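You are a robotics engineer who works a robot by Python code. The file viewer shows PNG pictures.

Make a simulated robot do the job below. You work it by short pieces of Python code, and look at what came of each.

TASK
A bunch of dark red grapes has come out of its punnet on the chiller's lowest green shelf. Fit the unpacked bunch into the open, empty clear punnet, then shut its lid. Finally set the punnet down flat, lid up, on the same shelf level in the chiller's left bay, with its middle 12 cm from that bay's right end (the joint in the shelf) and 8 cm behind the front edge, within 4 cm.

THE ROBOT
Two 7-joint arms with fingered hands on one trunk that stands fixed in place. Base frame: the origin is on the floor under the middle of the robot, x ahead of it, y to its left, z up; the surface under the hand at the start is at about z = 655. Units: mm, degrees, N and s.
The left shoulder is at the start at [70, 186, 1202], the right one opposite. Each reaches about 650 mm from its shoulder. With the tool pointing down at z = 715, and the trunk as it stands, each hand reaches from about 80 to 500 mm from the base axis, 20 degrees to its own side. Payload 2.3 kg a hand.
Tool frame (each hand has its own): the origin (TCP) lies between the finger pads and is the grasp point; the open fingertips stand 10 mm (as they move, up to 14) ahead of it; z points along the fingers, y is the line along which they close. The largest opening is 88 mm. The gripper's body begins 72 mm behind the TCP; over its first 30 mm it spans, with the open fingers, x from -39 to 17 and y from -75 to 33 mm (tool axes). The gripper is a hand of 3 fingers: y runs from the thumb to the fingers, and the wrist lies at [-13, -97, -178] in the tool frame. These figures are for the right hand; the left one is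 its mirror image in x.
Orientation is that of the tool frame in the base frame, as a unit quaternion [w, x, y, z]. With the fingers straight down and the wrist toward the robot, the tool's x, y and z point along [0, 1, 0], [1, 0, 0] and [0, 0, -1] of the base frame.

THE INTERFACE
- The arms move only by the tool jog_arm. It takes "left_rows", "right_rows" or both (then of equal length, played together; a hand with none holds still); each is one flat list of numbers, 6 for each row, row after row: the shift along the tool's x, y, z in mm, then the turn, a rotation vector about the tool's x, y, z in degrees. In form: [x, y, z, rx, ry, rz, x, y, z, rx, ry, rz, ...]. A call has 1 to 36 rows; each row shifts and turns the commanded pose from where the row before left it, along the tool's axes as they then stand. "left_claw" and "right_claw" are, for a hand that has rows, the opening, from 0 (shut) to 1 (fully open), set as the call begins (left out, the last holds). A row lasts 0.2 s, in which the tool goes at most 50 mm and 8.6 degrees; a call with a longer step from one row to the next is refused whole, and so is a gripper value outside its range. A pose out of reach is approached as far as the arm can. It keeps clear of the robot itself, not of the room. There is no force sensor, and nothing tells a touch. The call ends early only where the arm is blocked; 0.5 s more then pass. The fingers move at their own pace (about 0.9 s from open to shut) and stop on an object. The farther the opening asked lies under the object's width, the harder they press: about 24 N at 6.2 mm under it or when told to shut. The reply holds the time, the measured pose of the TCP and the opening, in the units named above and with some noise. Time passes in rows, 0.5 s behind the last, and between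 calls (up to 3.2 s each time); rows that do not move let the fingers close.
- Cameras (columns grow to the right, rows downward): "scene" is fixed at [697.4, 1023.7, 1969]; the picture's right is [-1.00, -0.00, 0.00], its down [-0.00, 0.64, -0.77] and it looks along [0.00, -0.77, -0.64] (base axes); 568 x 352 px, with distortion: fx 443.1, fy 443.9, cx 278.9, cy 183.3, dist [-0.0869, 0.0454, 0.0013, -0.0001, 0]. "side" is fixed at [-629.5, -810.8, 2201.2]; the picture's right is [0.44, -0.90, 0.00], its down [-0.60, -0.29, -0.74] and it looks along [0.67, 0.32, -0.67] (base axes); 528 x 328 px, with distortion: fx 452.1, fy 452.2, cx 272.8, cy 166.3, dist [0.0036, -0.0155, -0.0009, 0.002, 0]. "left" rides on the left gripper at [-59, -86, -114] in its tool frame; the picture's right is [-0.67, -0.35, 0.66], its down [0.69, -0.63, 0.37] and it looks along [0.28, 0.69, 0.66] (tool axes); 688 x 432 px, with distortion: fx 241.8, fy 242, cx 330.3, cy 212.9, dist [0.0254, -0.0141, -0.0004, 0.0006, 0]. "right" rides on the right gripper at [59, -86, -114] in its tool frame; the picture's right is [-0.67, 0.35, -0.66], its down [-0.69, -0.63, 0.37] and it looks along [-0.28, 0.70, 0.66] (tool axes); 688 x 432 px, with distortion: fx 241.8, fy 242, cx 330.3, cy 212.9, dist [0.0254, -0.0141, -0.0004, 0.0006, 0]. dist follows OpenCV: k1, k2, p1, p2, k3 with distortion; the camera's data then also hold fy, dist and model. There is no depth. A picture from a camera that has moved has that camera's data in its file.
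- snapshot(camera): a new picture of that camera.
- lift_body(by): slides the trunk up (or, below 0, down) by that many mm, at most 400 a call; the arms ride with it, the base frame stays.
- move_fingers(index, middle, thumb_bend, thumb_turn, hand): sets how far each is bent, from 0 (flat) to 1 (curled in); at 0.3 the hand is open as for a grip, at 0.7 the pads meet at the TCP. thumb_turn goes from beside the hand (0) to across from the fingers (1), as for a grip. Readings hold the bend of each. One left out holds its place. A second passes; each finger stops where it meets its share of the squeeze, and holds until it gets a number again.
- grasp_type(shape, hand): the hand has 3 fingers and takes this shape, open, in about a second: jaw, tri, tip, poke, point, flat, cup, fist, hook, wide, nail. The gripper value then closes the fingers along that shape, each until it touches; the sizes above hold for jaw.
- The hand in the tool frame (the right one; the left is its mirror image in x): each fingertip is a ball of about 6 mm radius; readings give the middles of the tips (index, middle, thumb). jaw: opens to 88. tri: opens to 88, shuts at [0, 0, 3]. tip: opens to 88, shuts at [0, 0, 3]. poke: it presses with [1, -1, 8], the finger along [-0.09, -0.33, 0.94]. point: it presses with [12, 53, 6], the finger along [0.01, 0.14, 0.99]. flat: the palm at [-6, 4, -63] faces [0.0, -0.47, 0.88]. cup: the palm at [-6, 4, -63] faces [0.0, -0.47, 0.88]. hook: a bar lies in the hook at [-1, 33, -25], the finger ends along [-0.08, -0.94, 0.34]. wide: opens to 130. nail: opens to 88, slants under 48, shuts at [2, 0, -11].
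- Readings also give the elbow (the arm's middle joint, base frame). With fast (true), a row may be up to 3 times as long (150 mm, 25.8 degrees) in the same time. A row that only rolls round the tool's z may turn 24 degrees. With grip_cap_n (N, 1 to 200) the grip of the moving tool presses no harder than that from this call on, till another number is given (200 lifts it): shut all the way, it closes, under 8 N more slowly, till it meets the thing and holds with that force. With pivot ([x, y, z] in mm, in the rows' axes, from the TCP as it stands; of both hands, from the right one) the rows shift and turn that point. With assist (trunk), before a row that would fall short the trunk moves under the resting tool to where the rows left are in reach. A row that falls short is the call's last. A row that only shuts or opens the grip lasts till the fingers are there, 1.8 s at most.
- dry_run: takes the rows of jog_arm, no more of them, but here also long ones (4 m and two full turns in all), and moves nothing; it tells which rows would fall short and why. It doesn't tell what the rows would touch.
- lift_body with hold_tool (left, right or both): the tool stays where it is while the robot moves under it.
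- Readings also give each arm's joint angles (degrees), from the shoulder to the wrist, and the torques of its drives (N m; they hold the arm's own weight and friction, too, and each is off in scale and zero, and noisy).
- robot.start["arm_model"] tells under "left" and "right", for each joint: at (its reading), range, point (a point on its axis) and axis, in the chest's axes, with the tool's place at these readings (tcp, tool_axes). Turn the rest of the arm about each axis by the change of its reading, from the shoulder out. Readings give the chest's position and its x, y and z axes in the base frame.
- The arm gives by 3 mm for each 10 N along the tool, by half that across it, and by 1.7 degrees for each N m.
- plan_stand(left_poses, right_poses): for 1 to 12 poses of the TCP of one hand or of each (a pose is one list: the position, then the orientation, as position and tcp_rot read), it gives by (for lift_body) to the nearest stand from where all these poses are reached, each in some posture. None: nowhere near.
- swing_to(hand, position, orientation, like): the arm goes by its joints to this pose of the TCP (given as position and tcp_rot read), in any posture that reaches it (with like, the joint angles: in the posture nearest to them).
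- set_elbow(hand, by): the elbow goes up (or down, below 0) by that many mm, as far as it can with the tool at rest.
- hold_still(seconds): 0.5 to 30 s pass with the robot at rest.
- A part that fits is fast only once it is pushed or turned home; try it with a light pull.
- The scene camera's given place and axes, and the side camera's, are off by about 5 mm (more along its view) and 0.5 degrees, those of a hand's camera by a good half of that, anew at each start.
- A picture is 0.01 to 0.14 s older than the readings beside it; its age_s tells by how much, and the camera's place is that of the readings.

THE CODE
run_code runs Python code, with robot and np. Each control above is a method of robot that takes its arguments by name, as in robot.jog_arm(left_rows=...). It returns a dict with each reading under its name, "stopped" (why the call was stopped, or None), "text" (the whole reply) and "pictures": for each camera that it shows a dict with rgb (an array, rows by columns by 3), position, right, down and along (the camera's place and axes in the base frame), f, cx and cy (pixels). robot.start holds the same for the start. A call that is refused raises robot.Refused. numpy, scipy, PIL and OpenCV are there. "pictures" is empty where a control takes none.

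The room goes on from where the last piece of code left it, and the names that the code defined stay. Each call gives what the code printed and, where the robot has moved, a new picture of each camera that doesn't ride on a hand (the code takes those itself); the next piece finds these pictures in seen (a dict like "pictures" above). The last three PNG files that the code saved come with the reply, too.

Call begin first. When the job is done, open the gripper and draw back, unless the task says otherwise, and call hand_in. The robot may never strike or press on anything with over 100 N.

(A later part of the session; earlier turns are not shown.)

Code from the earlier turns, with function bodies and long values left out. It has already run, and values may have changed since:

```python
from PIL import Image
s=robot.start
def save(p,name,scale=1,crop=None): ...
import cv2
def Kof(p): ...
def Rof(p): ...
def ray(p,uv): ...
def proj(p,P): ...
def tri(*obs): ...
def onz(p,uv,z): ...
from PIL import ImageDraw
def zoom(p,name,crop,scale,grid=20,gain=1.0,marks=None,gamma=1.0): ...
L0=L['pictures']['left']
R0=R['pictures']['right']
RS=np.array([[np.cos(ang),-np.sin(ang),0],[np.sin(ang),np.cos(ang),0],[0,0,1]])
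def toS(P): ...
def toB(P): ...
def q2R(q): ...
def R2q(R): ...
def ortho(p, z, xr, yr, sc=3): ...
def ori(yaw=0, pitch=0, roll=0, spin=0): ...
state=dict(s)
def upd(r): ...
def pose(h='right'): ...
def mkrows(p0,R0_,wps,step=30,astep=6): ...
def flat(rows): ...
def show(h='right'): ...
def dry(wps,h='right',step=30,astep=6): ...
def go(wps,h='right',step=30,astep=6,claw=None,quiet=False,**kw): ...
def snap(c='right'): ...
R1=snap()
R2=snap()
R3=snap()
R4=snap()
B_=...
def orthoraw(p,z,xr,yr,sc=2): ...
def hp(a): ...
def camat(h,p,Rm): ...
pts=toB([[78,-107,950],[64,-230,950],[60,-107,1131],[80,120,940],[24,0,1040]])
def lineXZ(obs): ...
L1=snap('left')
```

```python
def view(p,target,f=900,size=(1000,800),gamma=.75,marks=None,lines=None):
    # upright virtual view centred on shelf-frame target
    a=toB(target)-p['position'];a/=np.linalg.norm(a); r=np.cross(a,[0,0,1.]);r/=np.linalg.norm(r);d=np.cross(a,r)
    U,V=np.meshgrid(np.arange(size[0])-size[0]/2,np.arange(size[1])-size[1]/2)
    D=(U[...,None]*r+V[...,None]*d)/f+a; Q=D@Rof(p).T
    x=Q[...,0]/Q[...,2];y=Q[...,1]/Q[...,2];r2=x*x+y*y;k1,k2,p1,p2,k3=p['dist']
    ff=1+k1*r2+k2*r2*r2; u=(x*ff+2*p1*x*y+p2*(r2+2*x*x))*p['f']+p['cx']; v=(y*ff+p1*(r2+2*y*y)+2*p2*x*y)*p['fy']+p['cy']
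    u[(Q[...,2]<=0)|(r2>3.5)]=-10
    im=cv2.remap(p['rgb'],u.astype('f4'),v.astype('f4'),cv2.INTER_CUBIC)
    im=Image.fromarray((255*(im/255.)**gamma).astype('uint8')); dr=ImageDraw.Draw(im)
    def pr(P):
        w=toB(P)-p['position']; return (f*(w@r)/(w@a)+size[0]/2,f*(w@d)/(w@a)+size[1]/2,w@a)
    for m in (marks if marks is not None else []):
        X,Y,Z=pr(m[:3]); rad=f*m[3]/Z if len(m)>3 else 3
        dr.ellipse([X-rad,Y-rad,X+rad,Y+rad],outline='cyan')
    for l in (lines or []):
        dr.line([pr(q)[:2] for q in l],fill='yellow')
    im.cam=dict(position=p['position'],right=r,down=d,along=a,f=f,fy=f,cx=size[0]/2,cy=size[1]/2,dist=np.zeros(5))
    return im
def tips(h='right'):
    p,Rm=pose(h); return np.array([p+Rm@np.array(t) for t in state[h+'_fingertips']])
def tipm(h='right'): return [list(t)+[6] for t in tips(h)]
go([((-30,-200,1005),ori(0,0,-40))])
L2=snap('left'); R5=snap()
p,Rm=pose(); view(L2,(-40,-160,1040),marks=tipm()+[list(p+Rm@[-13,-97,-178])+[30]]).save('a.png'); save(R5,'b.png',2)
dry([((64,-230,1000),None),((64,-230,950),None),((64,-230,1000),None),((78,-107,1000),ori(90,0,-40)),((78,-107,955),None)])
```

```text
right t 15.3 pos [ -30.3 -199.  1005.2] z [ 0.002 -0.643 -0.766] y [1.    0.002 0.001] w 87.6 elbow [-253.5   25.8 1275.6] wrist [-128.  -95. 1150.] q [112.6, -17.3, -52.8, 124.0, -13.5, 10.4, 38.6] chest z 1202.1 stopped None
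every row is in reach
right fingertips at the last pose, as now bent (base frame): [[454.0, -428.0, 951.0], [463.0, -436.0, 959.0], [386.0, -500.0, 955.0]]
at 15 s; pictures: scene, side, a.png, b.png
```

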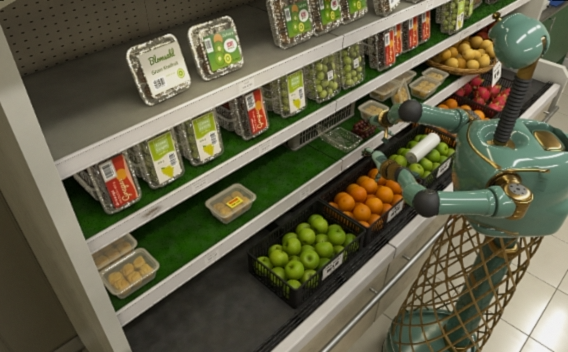

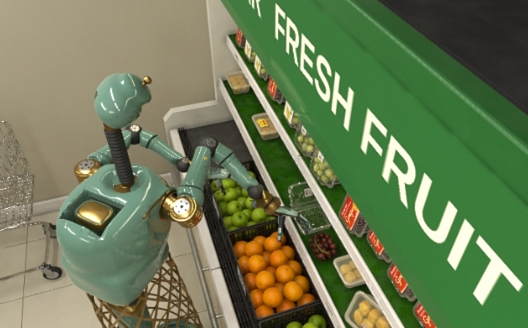

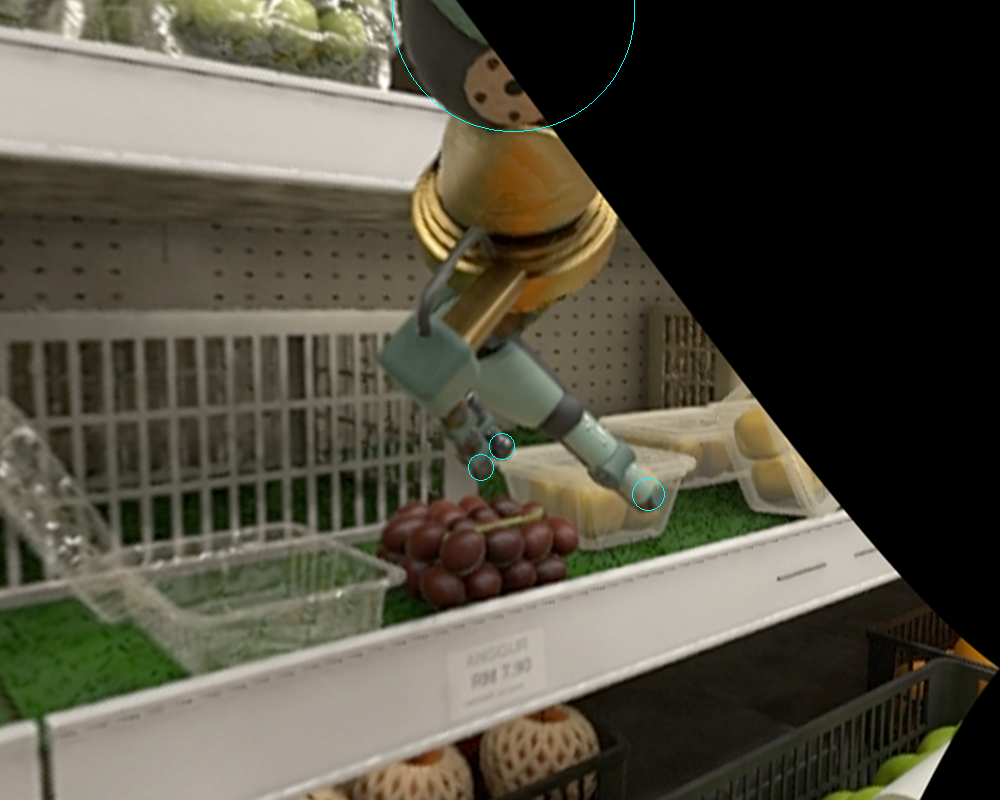

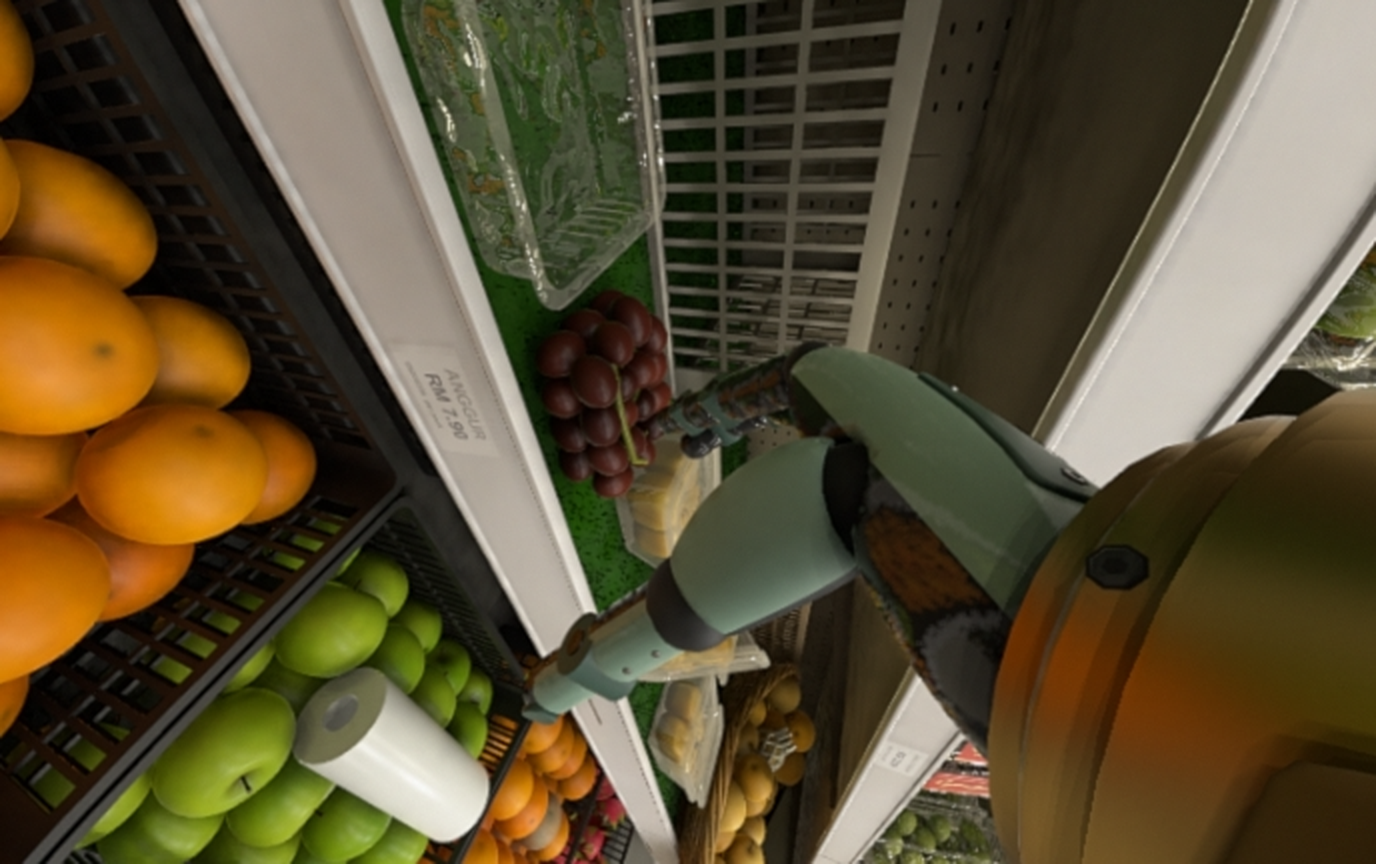

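```python
BP={k:tri((R2,a),(R1,b),(R0,c))[0] for k,(a,b,c) in B_.items()}
def lab(p,name,crop,scale,P,gamma=.6):
    zoom(p,name,crop,scale,grid=10,gamma=gamma); im=Image.open(name); d=ImageDraw.Draw(im)
    for k,X in P.items():
        u,v=proj(p,X)[0]; a,b=(u+.5-crop[0])*scale,(v+.5-crop[1])*scale; d.ellipse([a-3,b-3,a+3,b+3],fill='white'); d.text((a+4,b),k,fill='white')
    im.save(name)
lab(R5,'a.png',(255,135,350,255),9,BP); lab(L2,'b.png',(415,88,500,162),13,BP)
ims=[ortho(p,921,(0,170),(-180,-20),3) for p in (R1,R2,R3,R5)]
W,H=ims[0].size; o=Image.new('RGB',(2*W,2*H))
for i,im in enumerate(ims): o.paste(im,((i%2)*W,(i//2)*H))
o.save('c.png')
```

```text
at 15 s; pictures: a.png, b.png, c.png
```

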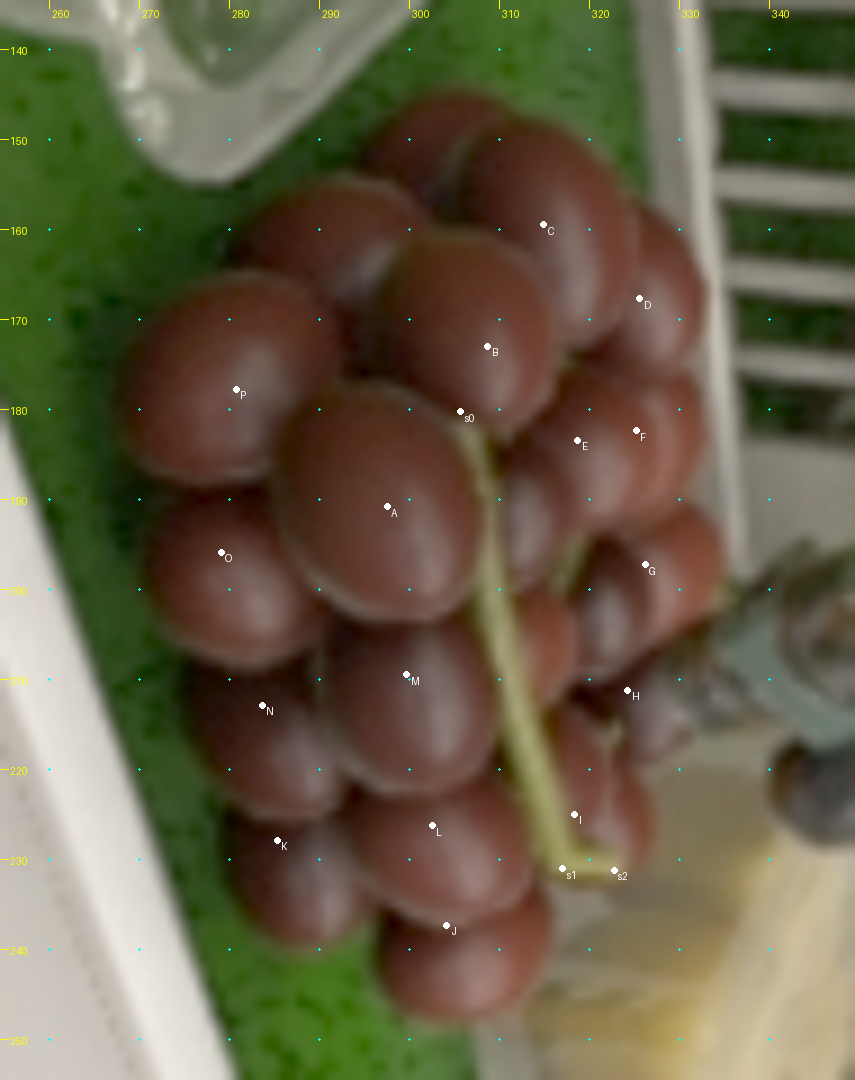

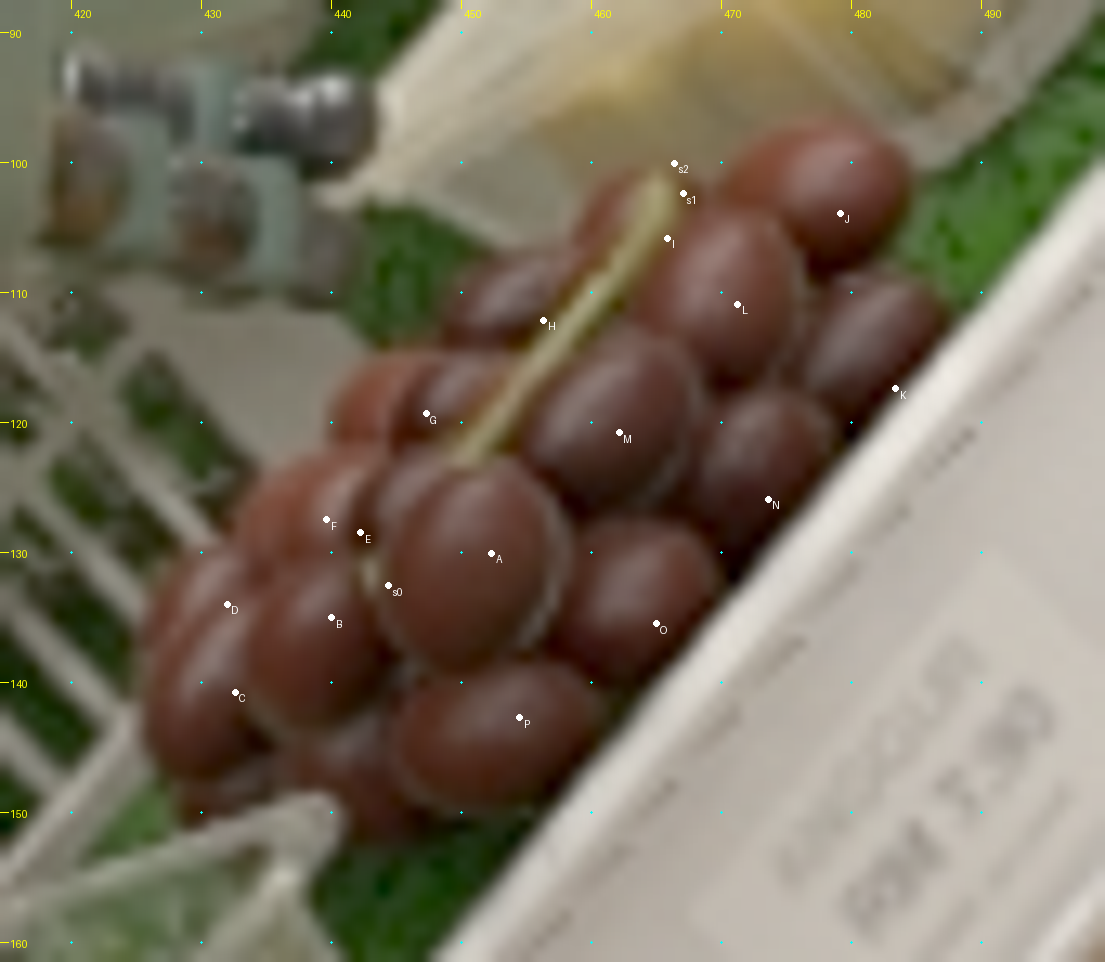

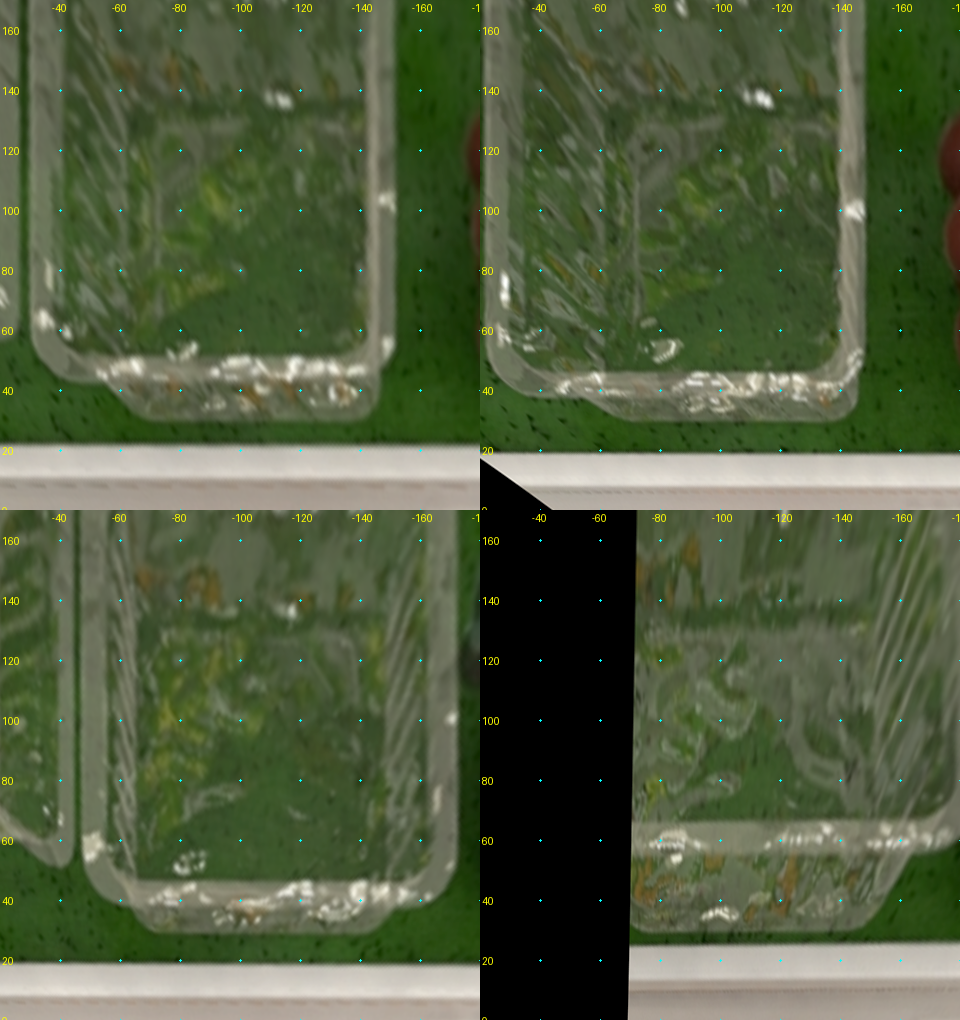

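```python
r5={'A':(297,190.3),'B':(306,171.5),'C':(315,160.5),'P':(280.5,176.5),'O':(280.5,198.5),'M':(300.5,211.5),'L':(303.5,228),'J':(306,239.5),'K':(288,231),'N':(285,215.5),'s1':(317,231),'s2':(323,231),'G':(327,199),'D':(324,167),'F':(324.5,183.5),'H':(324,212),'I':(319.5,225)}
l2={'A':(451,131),'B':(439,136.5),'C':(431.5,140.5),'P':(452.5,144),'O':(463,134),'M':(461.5,120),'L':(470,110.3),'J':(477.5,102.7),'K':(481.5,114.5),'N':(473,124)}
BS={}
for k,(a,b,c) in B_.items():
    ob=[(R2,a),(R1,b)]+([(R5,r5[k])] if k in r5 else [(R0,c)])
    X,e=tri(*ob); BS[k]=toS(X)
    X2,e2=tri(*(ob+[(L2,l2[k])])) if k in l2 else (X,None)
    print(k,toS(X),e,toS(X2),e2)
```

```text
A [  35.7 -199.   956.6] [0.5, 0.4, 0.8] [  36.1 -198.8  956.5] [0.3, 0.1, 1.1, 0.9]
B [  54.9 -190.7  958.3] [0.8, 0.5, 1.2] [  54.5 -190.5  959. ] [0.6, 0.2, 1.6, 1.1]
C [  76.4 -191.2  957.6] [0.7, 0.5, 0.8] [  76.9 -191.   957.6] [0.5, 0.4, 1.2, 1.1]
D [  90.3 -205.7  960.4] [0.7, 0.6, 1.2] [  90.3 -205.7  960.4] None
E [  74.7 -217.4  958.2] [0.5, 0.9, 1.3] [  74.7 -217.4  958.2] None
F [  90.9 -226.9  958.7] [1.2, 0.5, 1.6] [  90.9 -226.9  958.7] None
G [  89.3 -247.9  959.3] [0.5, 0.1, 0.6] [  89.3 -247.9  959.3] None
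H [  87.2 -266.7  954.6] [0.3, 0.9, 1.1] [  87.2 -266.7  954.6] None
I [  64.4 -267.7  957.1] [0.4, 0.2, 0.2] [  64.4 -267.7  957.1] None
J [  38.4 -266.3  952.5] [0.6, 0.4, 0.5] [  39.  -266.2  952.1] [0.5, 0.4, 1.0, 1.1]
K [  34.  -253.6  935.6] [0.8, 0.2, 0.6] [  34.1 -253.4  935.9] [0.5, 0.5, 0.9, 0.9]
L [  34.6 -244.7  955.3] [0.7, 0.2, 0.7] [  35.1 -244.6  954.9] [0.4, 0.1, 1.1, 1.0]
M [  34.5 -222.6  956.3] [0.6, 0.4, 0.9] [  35.1 -222.6  955.8] [0.5, 0.3, 1.1, 0.5]
N [  34.6 -231.9  937.1] [0.7, 0.3, 0.9] [  34.7 -231.9  937. ] [0.7, 0.3, 1.0, 0.2]
O [  33.2 -209.4  938.4] [0.8, 0.1, 0.8] [  33.6 -209.2  938.5] [0.4, 0.5, 1.4, 1.7]
P [  41.4 -190.8  938.4] [0.3, 0.3, 0.6] [  41.9 -190.5  938.3] [0.1, 0.1, 1.1, 1.3]
s0 [  46.5 -195.5  960. ] [0.8, 0.9, 1.7] [  46.5 -195.5  960. ] None
s1 [  43.2 -254.7  965. ] [0.6, 0.0, 0.6] [  43.2 -254.7  965. ] None
s2 [  58.9 -270.3  963.6] [0.2, 0.4, 0.4] [  58.9 -270.3  963.6] None
at 15 s; pictures: none, as the robot has not moved
```

```python
RG=ori(0,0,-35)
def fine(p,Rm=None,h='right',tol=1.0,n=2):
    for i in range(n):
        pc,Rc=pose(h)
        if np.linalg.norm(pc-np.array(p))<tol: break
        go([(p,Rm)],h,quiet=True)
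go([((20,-225,1005),RG),((62.5,-232,985),RG)],step=15); fine((62.5,-232,985),RG); show()
print(tips().round(1))
La=snap('left'); Ra=snap()
view(La,(50,-200,1010),f=1300,marks=tipm()).save('a.png'); view(Ra,(62,-230,960),f=700,marks=tipm()).save('b.png')
```

```text
right t 17.4 pos [  63.  -235.   985.2] z [-0.002 -0.573 -0.819] y [ 1.    -0.005  0.001] w 87.6 elbow [-177.3  -49.6 1273. ] wrist [ -34. -143. 1138.] q [111.9, 9.7, -51.3, 94.6, -20.3, 3.6, 33.7] chest z 1202.7 stopped None
right t 18.8 pos [  63.6 -232.7  986. ] z [-0.003 -0.569 -0.822] y [ 1.    -0.005  0.001] w 87.6 elbow [-179.5  -50.1 1272.5] wrist [ -33. -142. 1140.] q [112.1, 9.6, -51.1, 94.4, -20.4, 3.1, 33.6] chest z 1202.7 stopped None
[[ 113.3 -229.6  981.8]
 [ 113.2 -242.7  989.1]
 [  13.7 -233.4  985.4]]
at 19 s; pictures: scene, side, a.png, b.png
```

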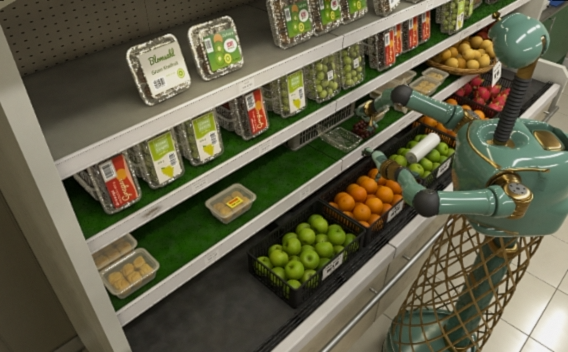

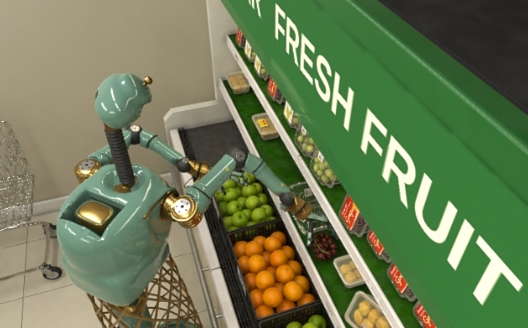

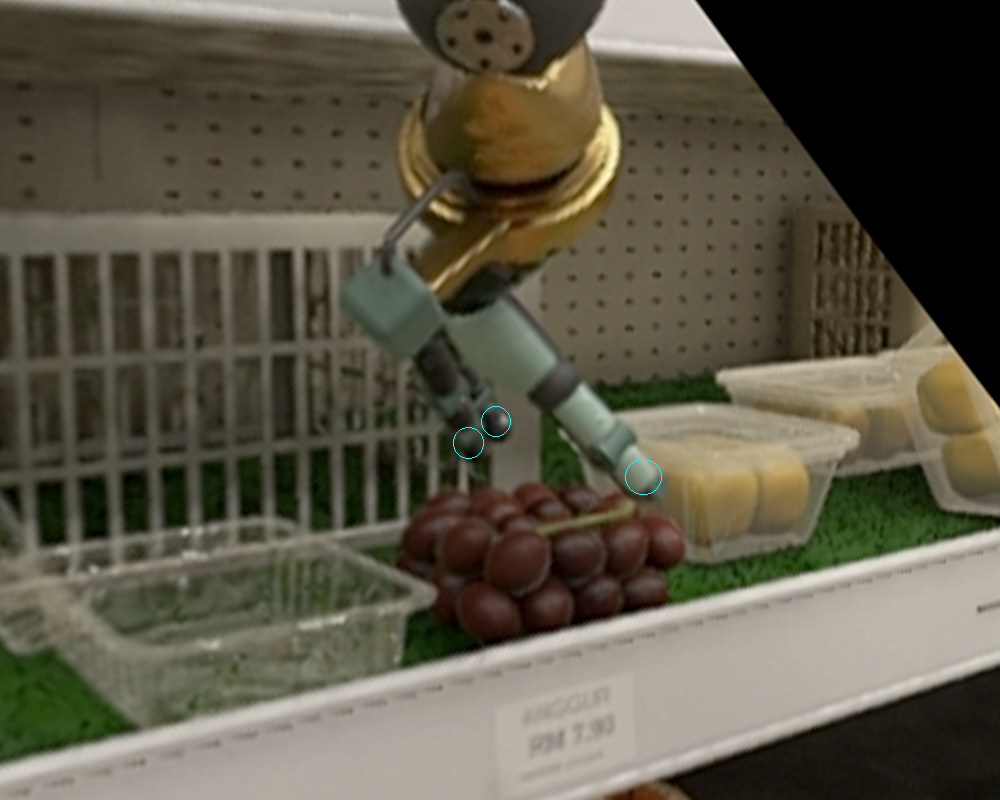

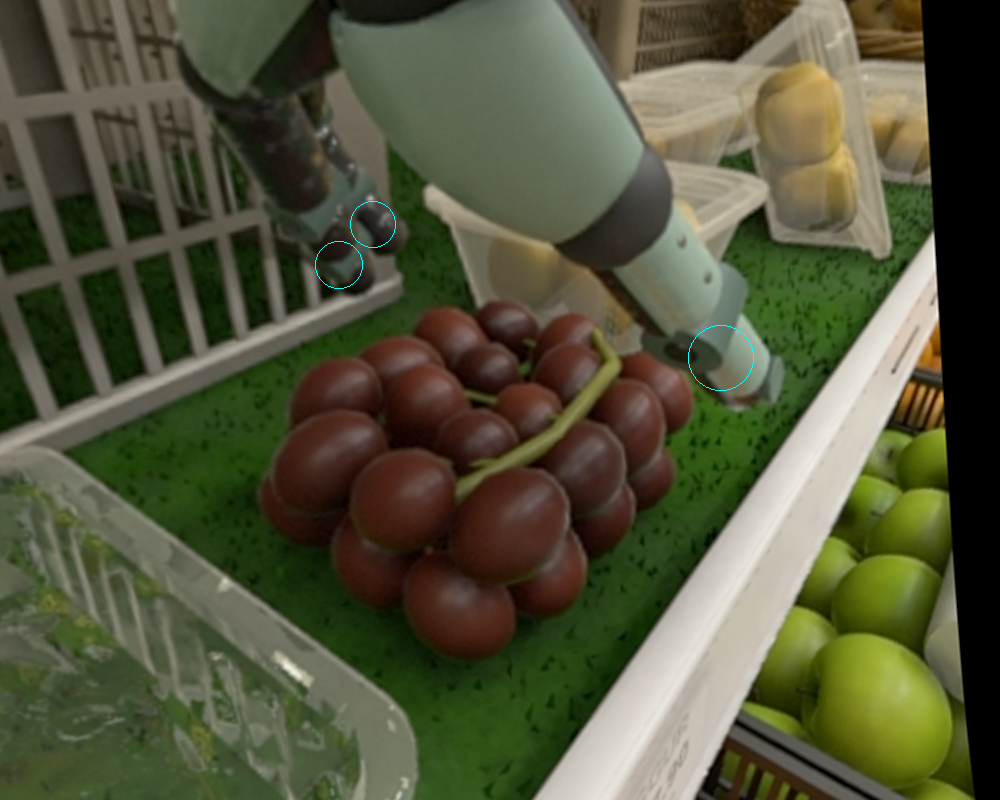

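```python
go([((62.5,-233,951.5),RG)],step=8); fine((62.5,-233,951.5),RG); show()
print(tips().round(1))
La=snap('left'); Ra=snap()
view(La,(50,-220,970),f=2000,marks=tipm()).save('a.png'); view(Ra,(62,-230,960),f=700,marks=tipm()).save('b.png')
```

```text
right t 20.3 pos [  62.5 -231.2  952.3] z [ 0.007 -0.578 -0.816] y [1.    0.001 0.008] w 86.2 elbow [-171.5  -44.9 1240.8] wrist [ -36. -139. 1104.] q [103.0, 9.0, -50.7, 91.4, -16.3, 5.9, 36.5] chest z 1202.0 stopped None
right t 21.3 pos [  62.1 -233.1  950.4] z [-0.003 -0.573 -0.82 ] y [ 1.    -0.001 -0.002] w 85.7 elbow [-172.7  -44.2 1239.1] wrist [ -34. -142. 1104.] q [103.7, 9.8, -50.3, 91.6, -16.8, 6.1, 36.0] chest z 1202.5 stopped None
[[ 110.3 -228.9  945.1]
 [ 111.8 -242.8  953.4]
 [  12.2 -234.   950. ]]
at 21 s; pictures: scene, side, a.png, b.png
```

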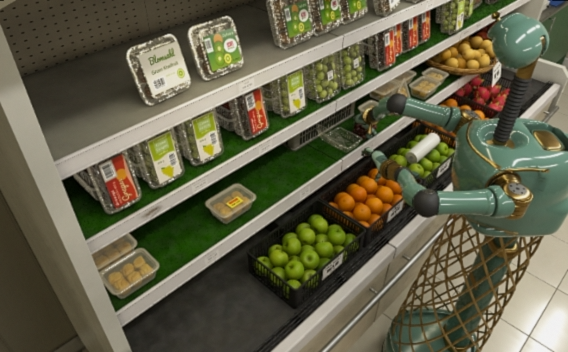

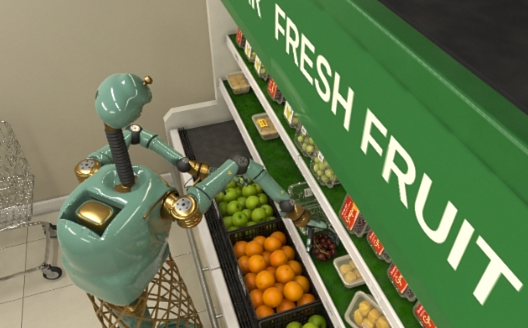

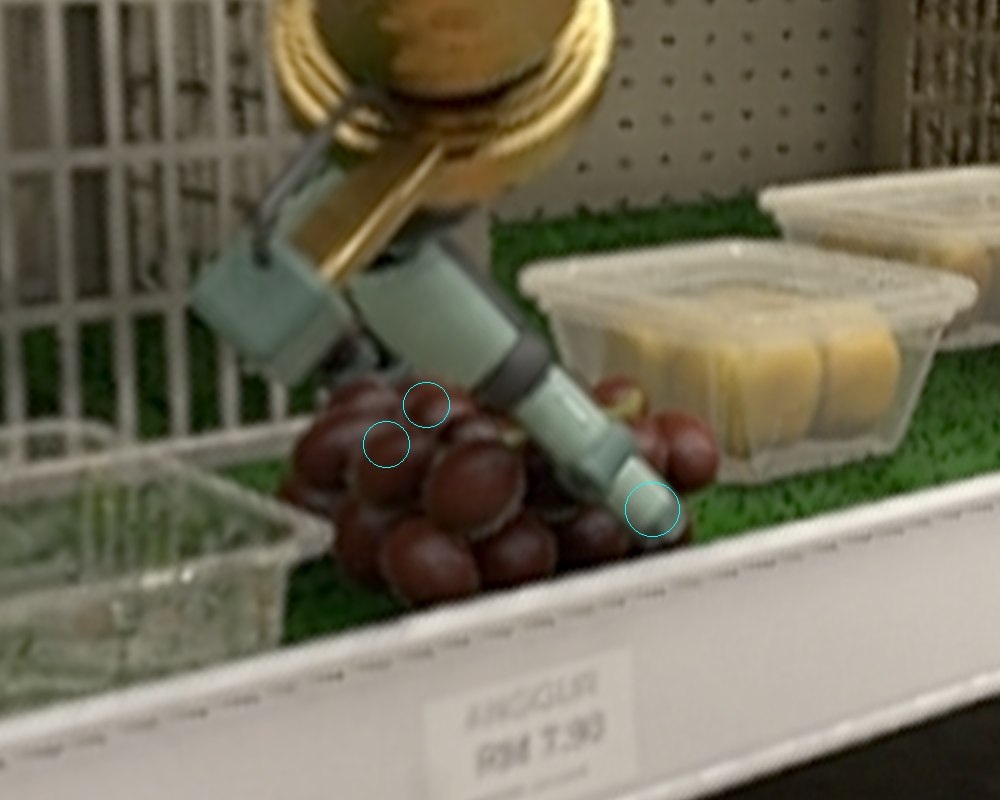

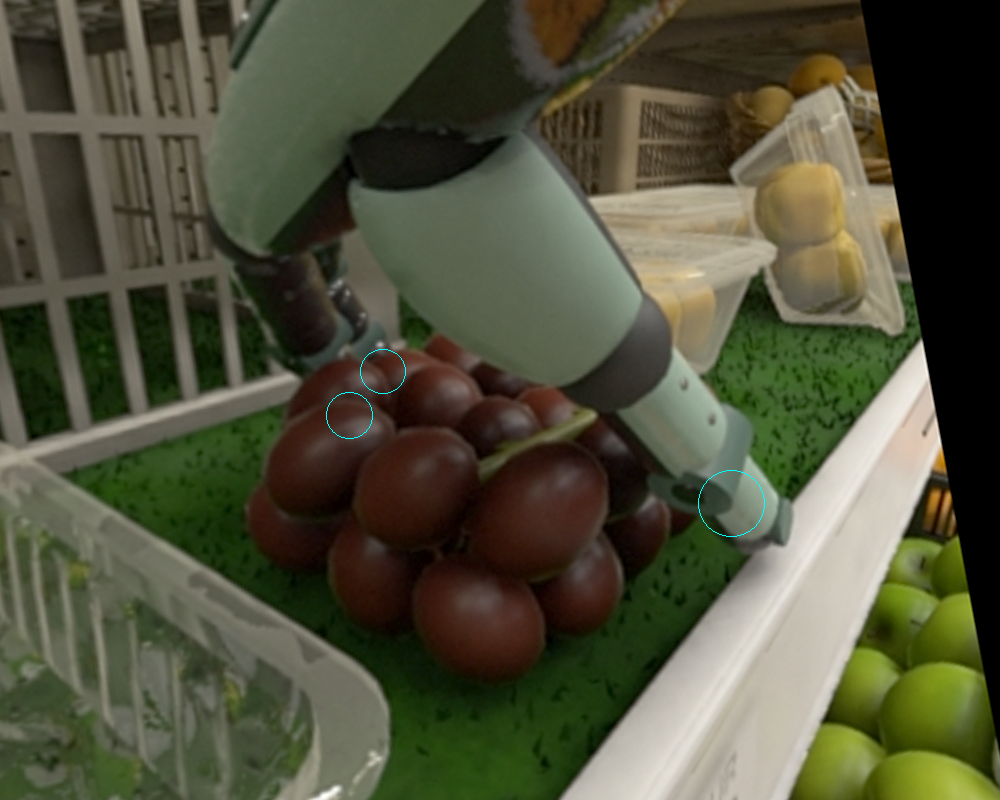

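```python
bm=[list(v)+[9.7] for k,v in BS.items() if len(k)==1]
va=view(La,(50,-220,970),f=2000,marks=bm); vb=view(Ra,(62,-230,960),f=700,marks=bm); va.save('a.png'); vb.save('b.png')
p,Rm=pose()
for n,a,b in [('band',(517,372),(622,365)),('distal',(600,462),(705,465)),('tip',(665,530),(765,540))]:
    X,e=tri((va.cam,a),(vb.cam,b)); print(n,toS(X),e,(Rm.T@(toS(X)-p)).round(1))
print(state['right_bend'],state['right_fingertips'],state['right_joint torques'])
```

```text
band [  18.3 -200.1  984.3] [0.8, 0.8] [  7.7 -43.9 -46.6]
distal [  12.3 -218.4  963.6] [0.0, 0.0] [  4.5 -49.9 -19.1]
tip [   4.5 -230.6  947.4] [0.5, 0.5] [  3.8 -57.6   1.2]
[0.32, 0.3, 0.3, 0.97] [[6.4, 48.2, 1.8], [-9.7, 49.7, 3.0], [-0.5, -49.9, 1.0]] [4.24, -0.16, -1.4, 1.2, -0.14, -0.45, -0.11]
at 21 s; pictures: a.png, b.png
```

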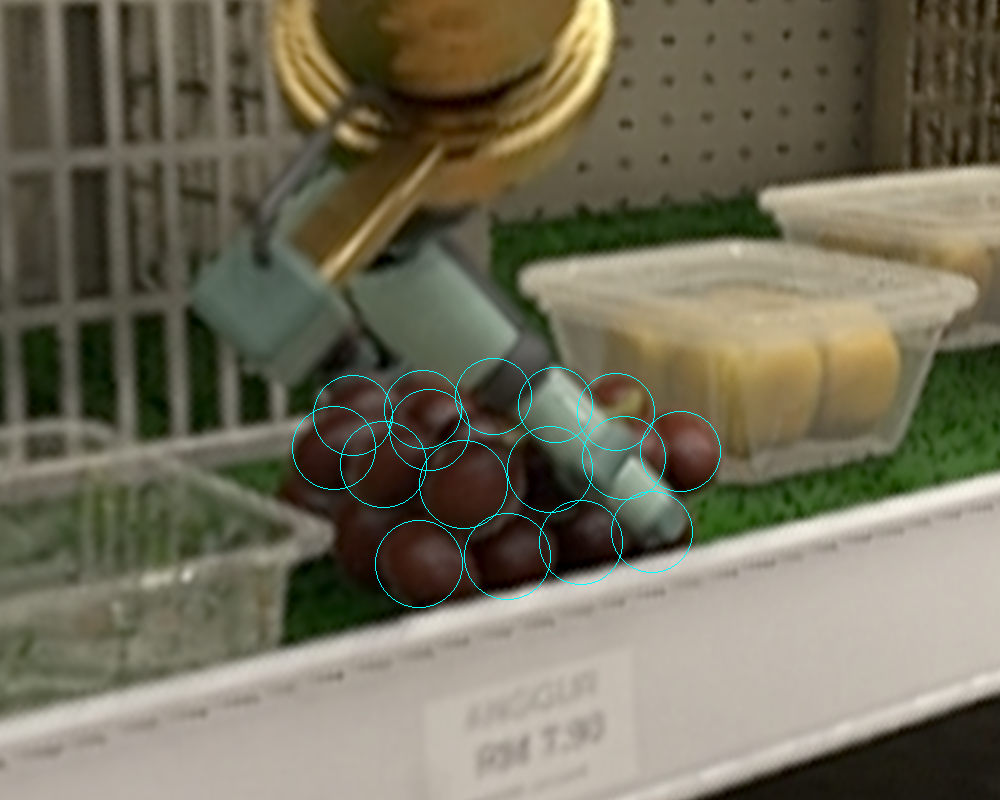

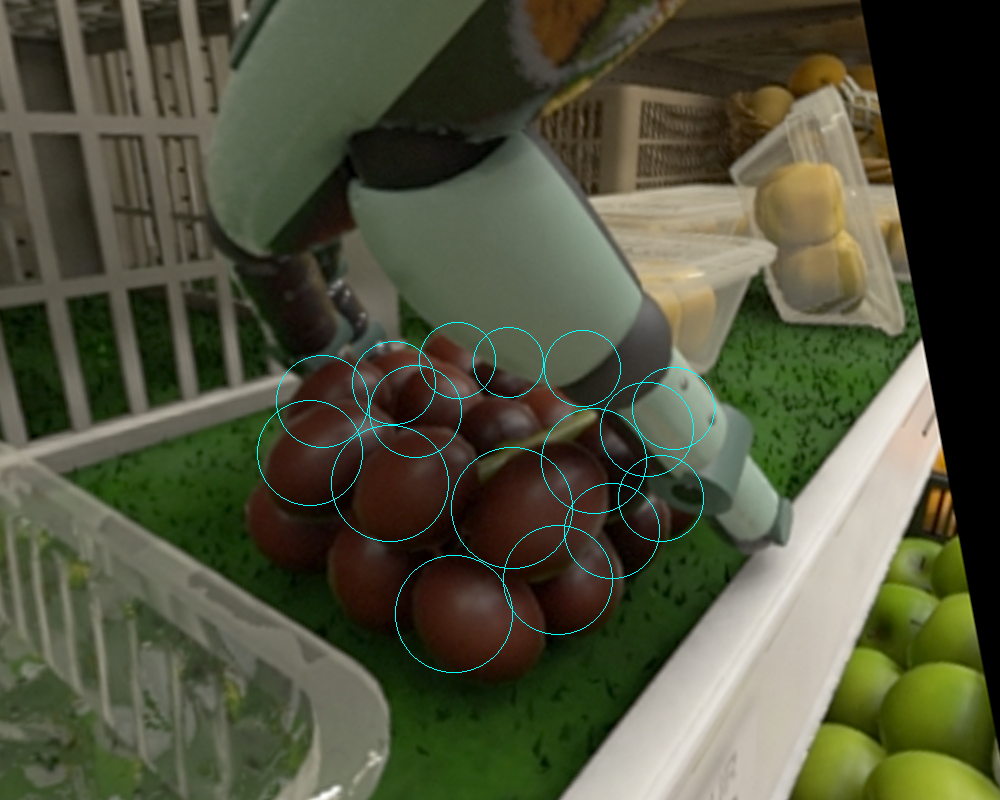

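```python
r=upd(robot.jog_arm(right_rows=[0]*6*8,right_claw=0,grip_cap_n=6)); show(); print(r['text'])
La=snap('left'); Ra=snap()
view(La,(50,-220,970),f=2000,marks=tipm()).save('a.png'); view(Ra,(62,-230,960),f=700,marks=tipm()).save('b.png')
```

```text
right t 23.2 pos [  61.8 -234.3  950.7] z [-0.006 -0.574 -0.819] y [ 1.     0.002 -0.009] w 73.7 elbow [-169.9  -46.3 1243.7] wrist [ -34. -143. 1105.] q [103.8, 10.1, -50.2, 91.3, -17.1, 5.6, 35.8] chest z 1202.6 stopped None
t: 23.2
left_position: [369.8, -178.3, 1031.4]
left_tcp_rot: [0.279, 0.939, 0.192, 0.057]
left_gripper_width: 87.8
left_shape: jaw
left_bend: [0.3, 0.3, 0.3, 0.97]
left_fingertips: [[-5.0, 49.5, 1.5], [9.2, 50.4, 3.2], [0.5, -50.1, 0.8]]
left_joint angles: [91.5, 7.2, 70.2, 101.9, 2.4, 26.4, -85.7]
left_joint torques: [6.31, -0.35, 3.49, -0.06, -0.19, 0.04, 0.03]
left_elbow: [300.4, 194.5, 1200.6]
right_position: [319.4, -542.3, 950.7]
right_tcp_rot: [0.111, 0.881, 0.365, -0.28]
right_gripper_width: 73.7
right_shape: jaw
right_bend: [0.34, 0.37, 0.38, 0.98]
right_fingertips: [[4.1, 45.0, 4.1], [-9.1, 41.5, 3.3], [0.2, -41.0, 2.9]]
right_joint angles: [103.8, 10.1, -50.2, 91.3, -17.1, 5.6, 35.8]
right_joint torques: [4.66, -0.26, -1.79, -0.18, 0.03, -0.14, 0.01]
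right_elbow: [289.8, -245.5, 1243.7]
right joints allow a turn about the tool's z of: [80.0, -80.0]
trunk travel left (down, up): [-760.0, 80.0]
chest position: [6.3, -2.6, 1202.6]
chest axes: [[1.0, 0.0, -0.0055], [0.0, 1.0, 0.0025], [0.0055, -0.0025, 1.0]]
at 23 s; pictures: scene, side, a.png, b.png
```

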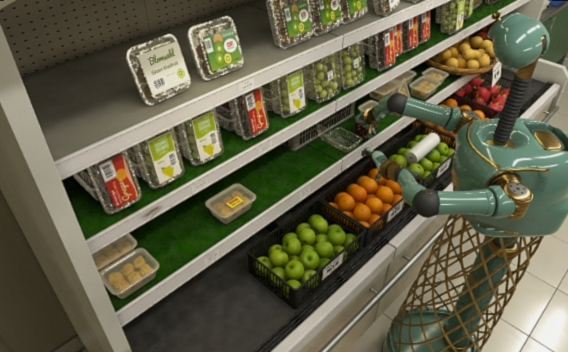

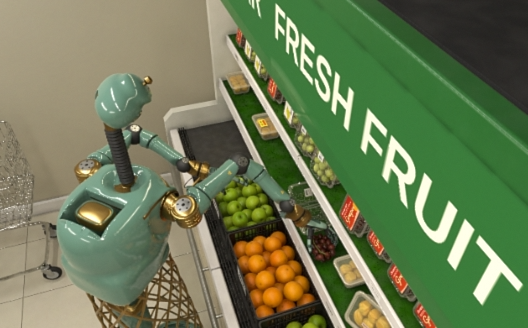

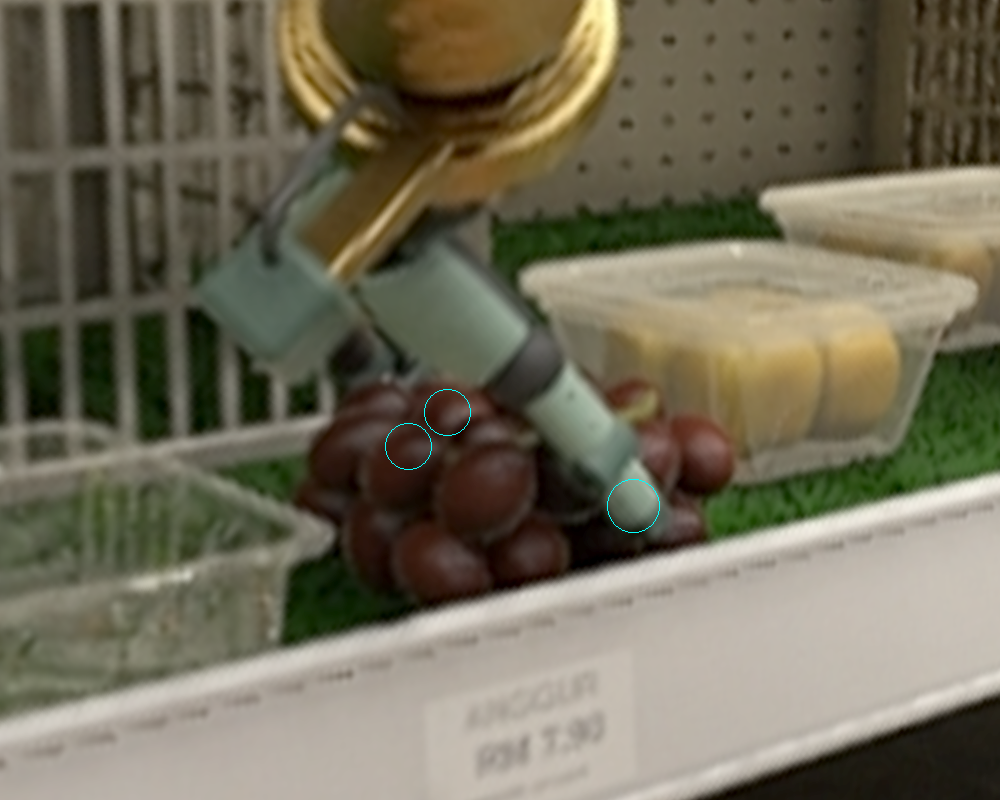

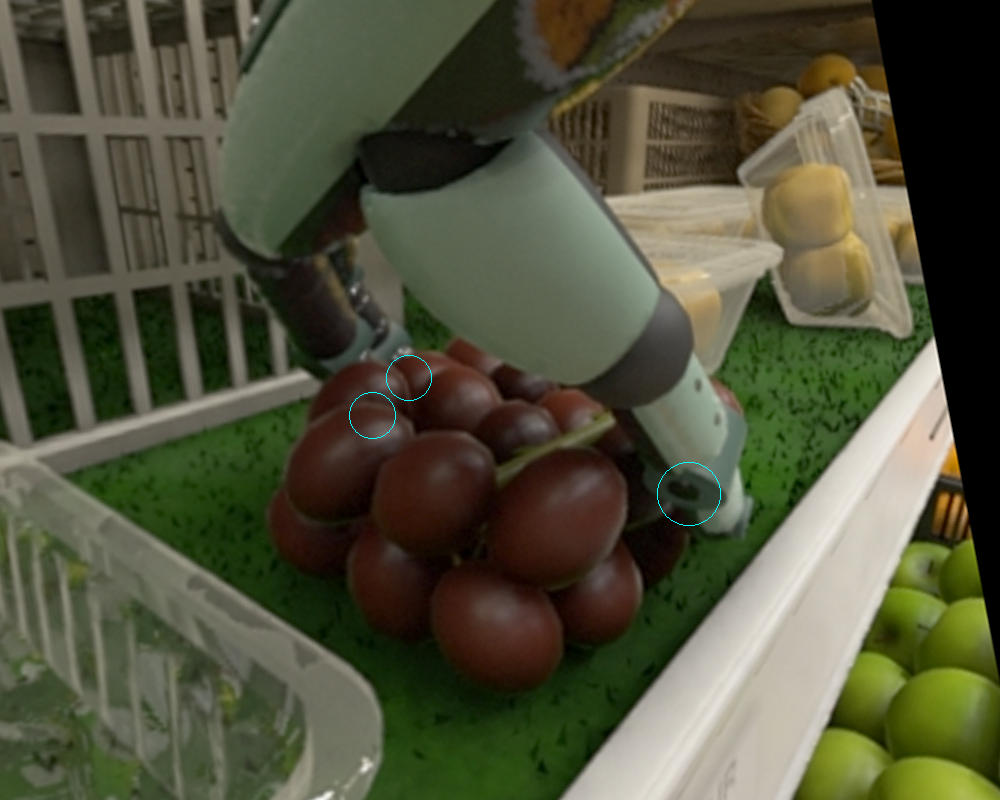

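```python
def rel(d,h='right',step=5,**kw):
    p,Rm=pose(h); return go([(p+np.array(d,float),None)],h,step=step,**kw)
rel((0,0,15),step=3); print(state['right_fingertips'])
Lb=snap('left'); Rb=snap()
view(Lb,(50,-220,970),f=2000,marks=tipm()).save('a.png'); 
o=Image.new('RGB',(1200,900)); 
for i,pp in enumerate((Ra,Rb)):
    zoom(pp,'t.png',(250,160,400,385),4,gamma=.6); o.paste(Image.open('t.png'),(600*i,0))
o.save('b.png'); import os; os.remove('t.png')
```

```text
right t 25.1 pos [  61.5 -233.7  967.4] z [-0.006 -0.574 -0.819] y [ 1.     0.002 -0.009] w 74.1 elbow [-175.2  -44.3 1255.1] wrist [ -34. -142. 1121.] q [107.8, 9.4, -50.7, 93.8, -18.4, 5.0, 34.5] chest z 1202.7 stopped None
[[4.9, 45.8, 4.3], [-9.0, 40.9, 3.2], [-0.1, -41.6, 3.0]]
at 25 s; pictures: scene, side, a.png, b.png
```

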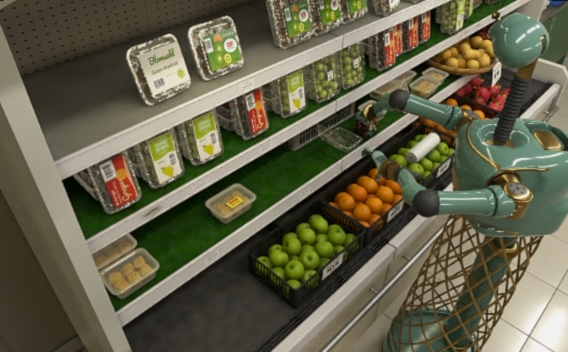

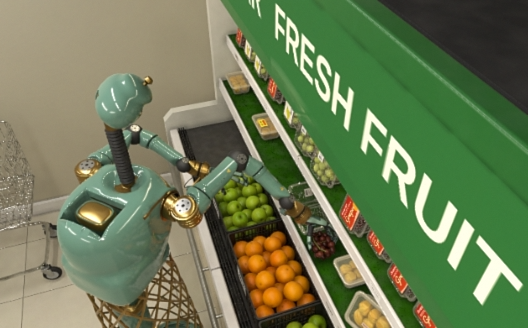

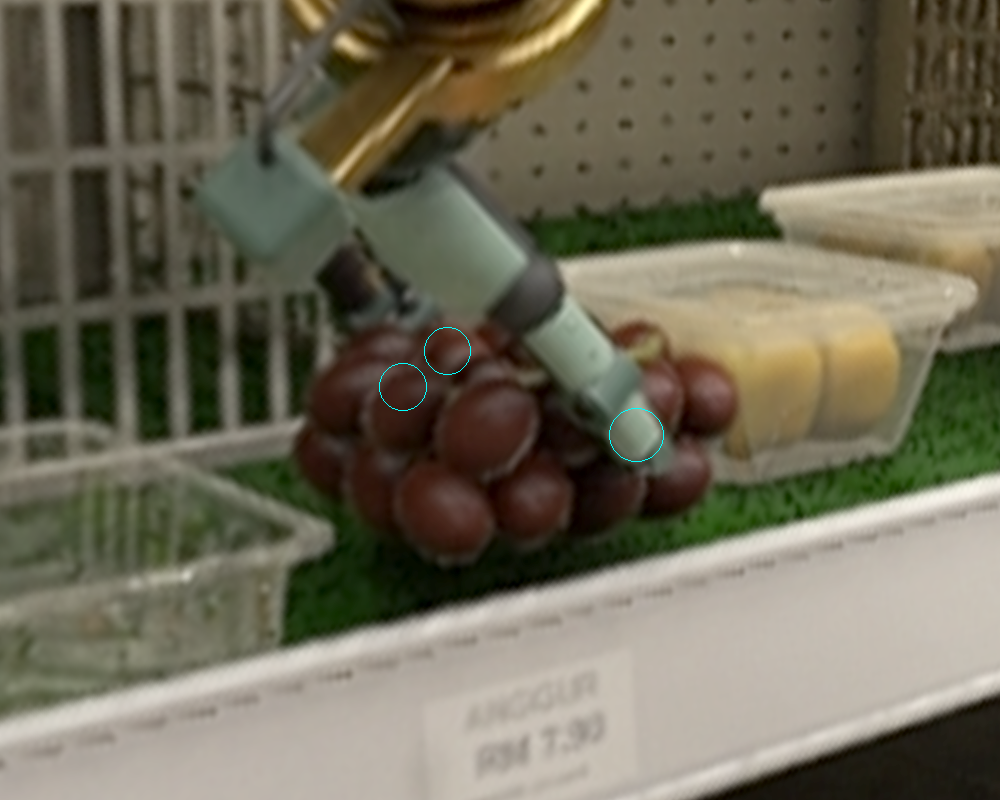

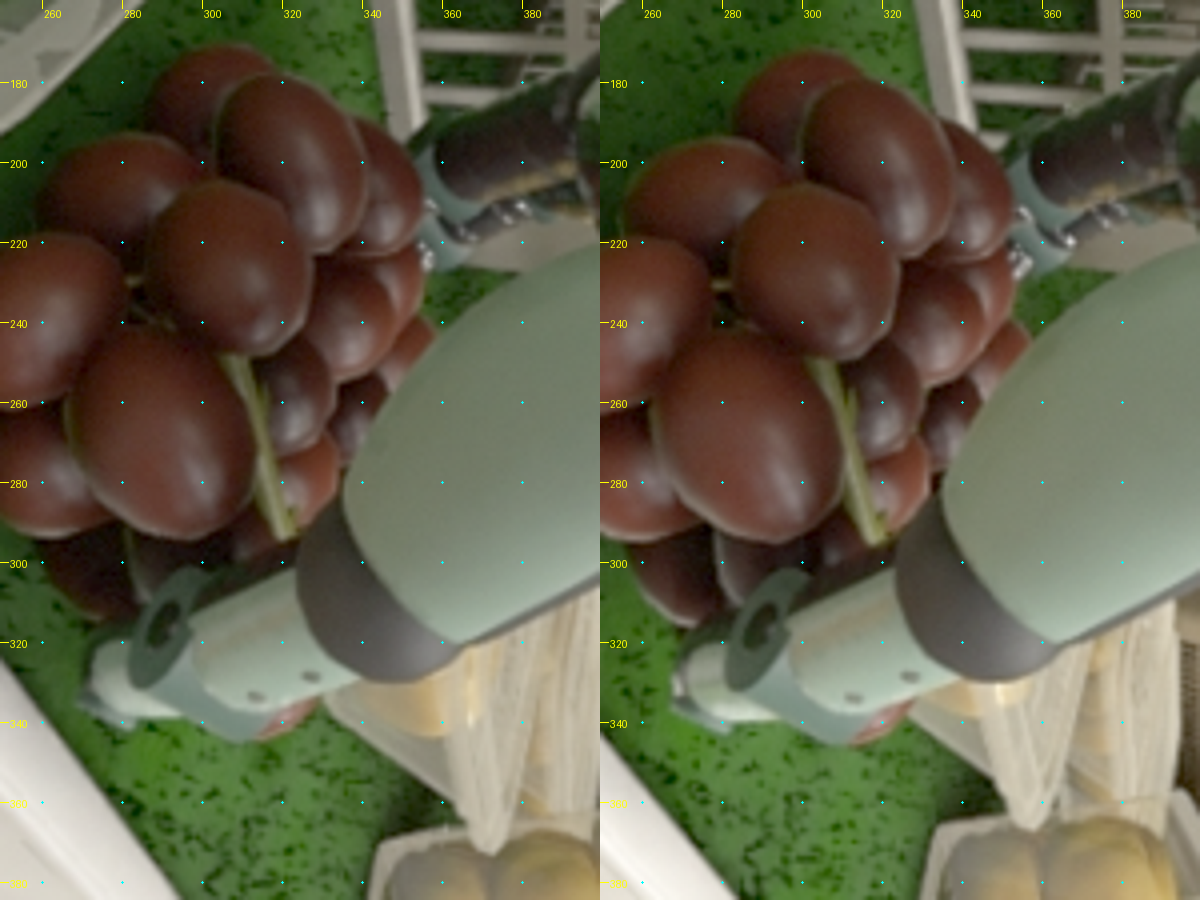

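```python
rel((0,3,26),step=4); print(state['right_fingertips'])
Lc=snap('left'); Rc=snap(); pc,Rmc=pose()
zoom(Rc,'a.png',(215,160,375,350),5.5,grid=10,gamma=.55); 
u,v=proj(Lc,toB(pc))[0]; zoom(Lc,'b.png',(int(u)-45,int(v)-35,int(u)+45,int(v)+45),12,grid=10,gamma=.55)
```

```text
right t 26.7 pos [  60.5 -233.9  992.7] z [-0.006 -0.574 -0.819] y [ 1.     0.003 -0.009] w 74.1 elbow [-182.8  -49.2 1281.2] wrist [ -35. -143. 1147.] q [114.6, 9.2, -51.2, 95.8, -20.9, 2.4, 31.9] chest z 1202.7 stopped None
[[4.9, 45.8, 4.3], [-9.0, 40.9, 3.2], [-0.1, -41.6, 3.0]]
at 27 s; pictures: scene, side, a.png, b.png
```

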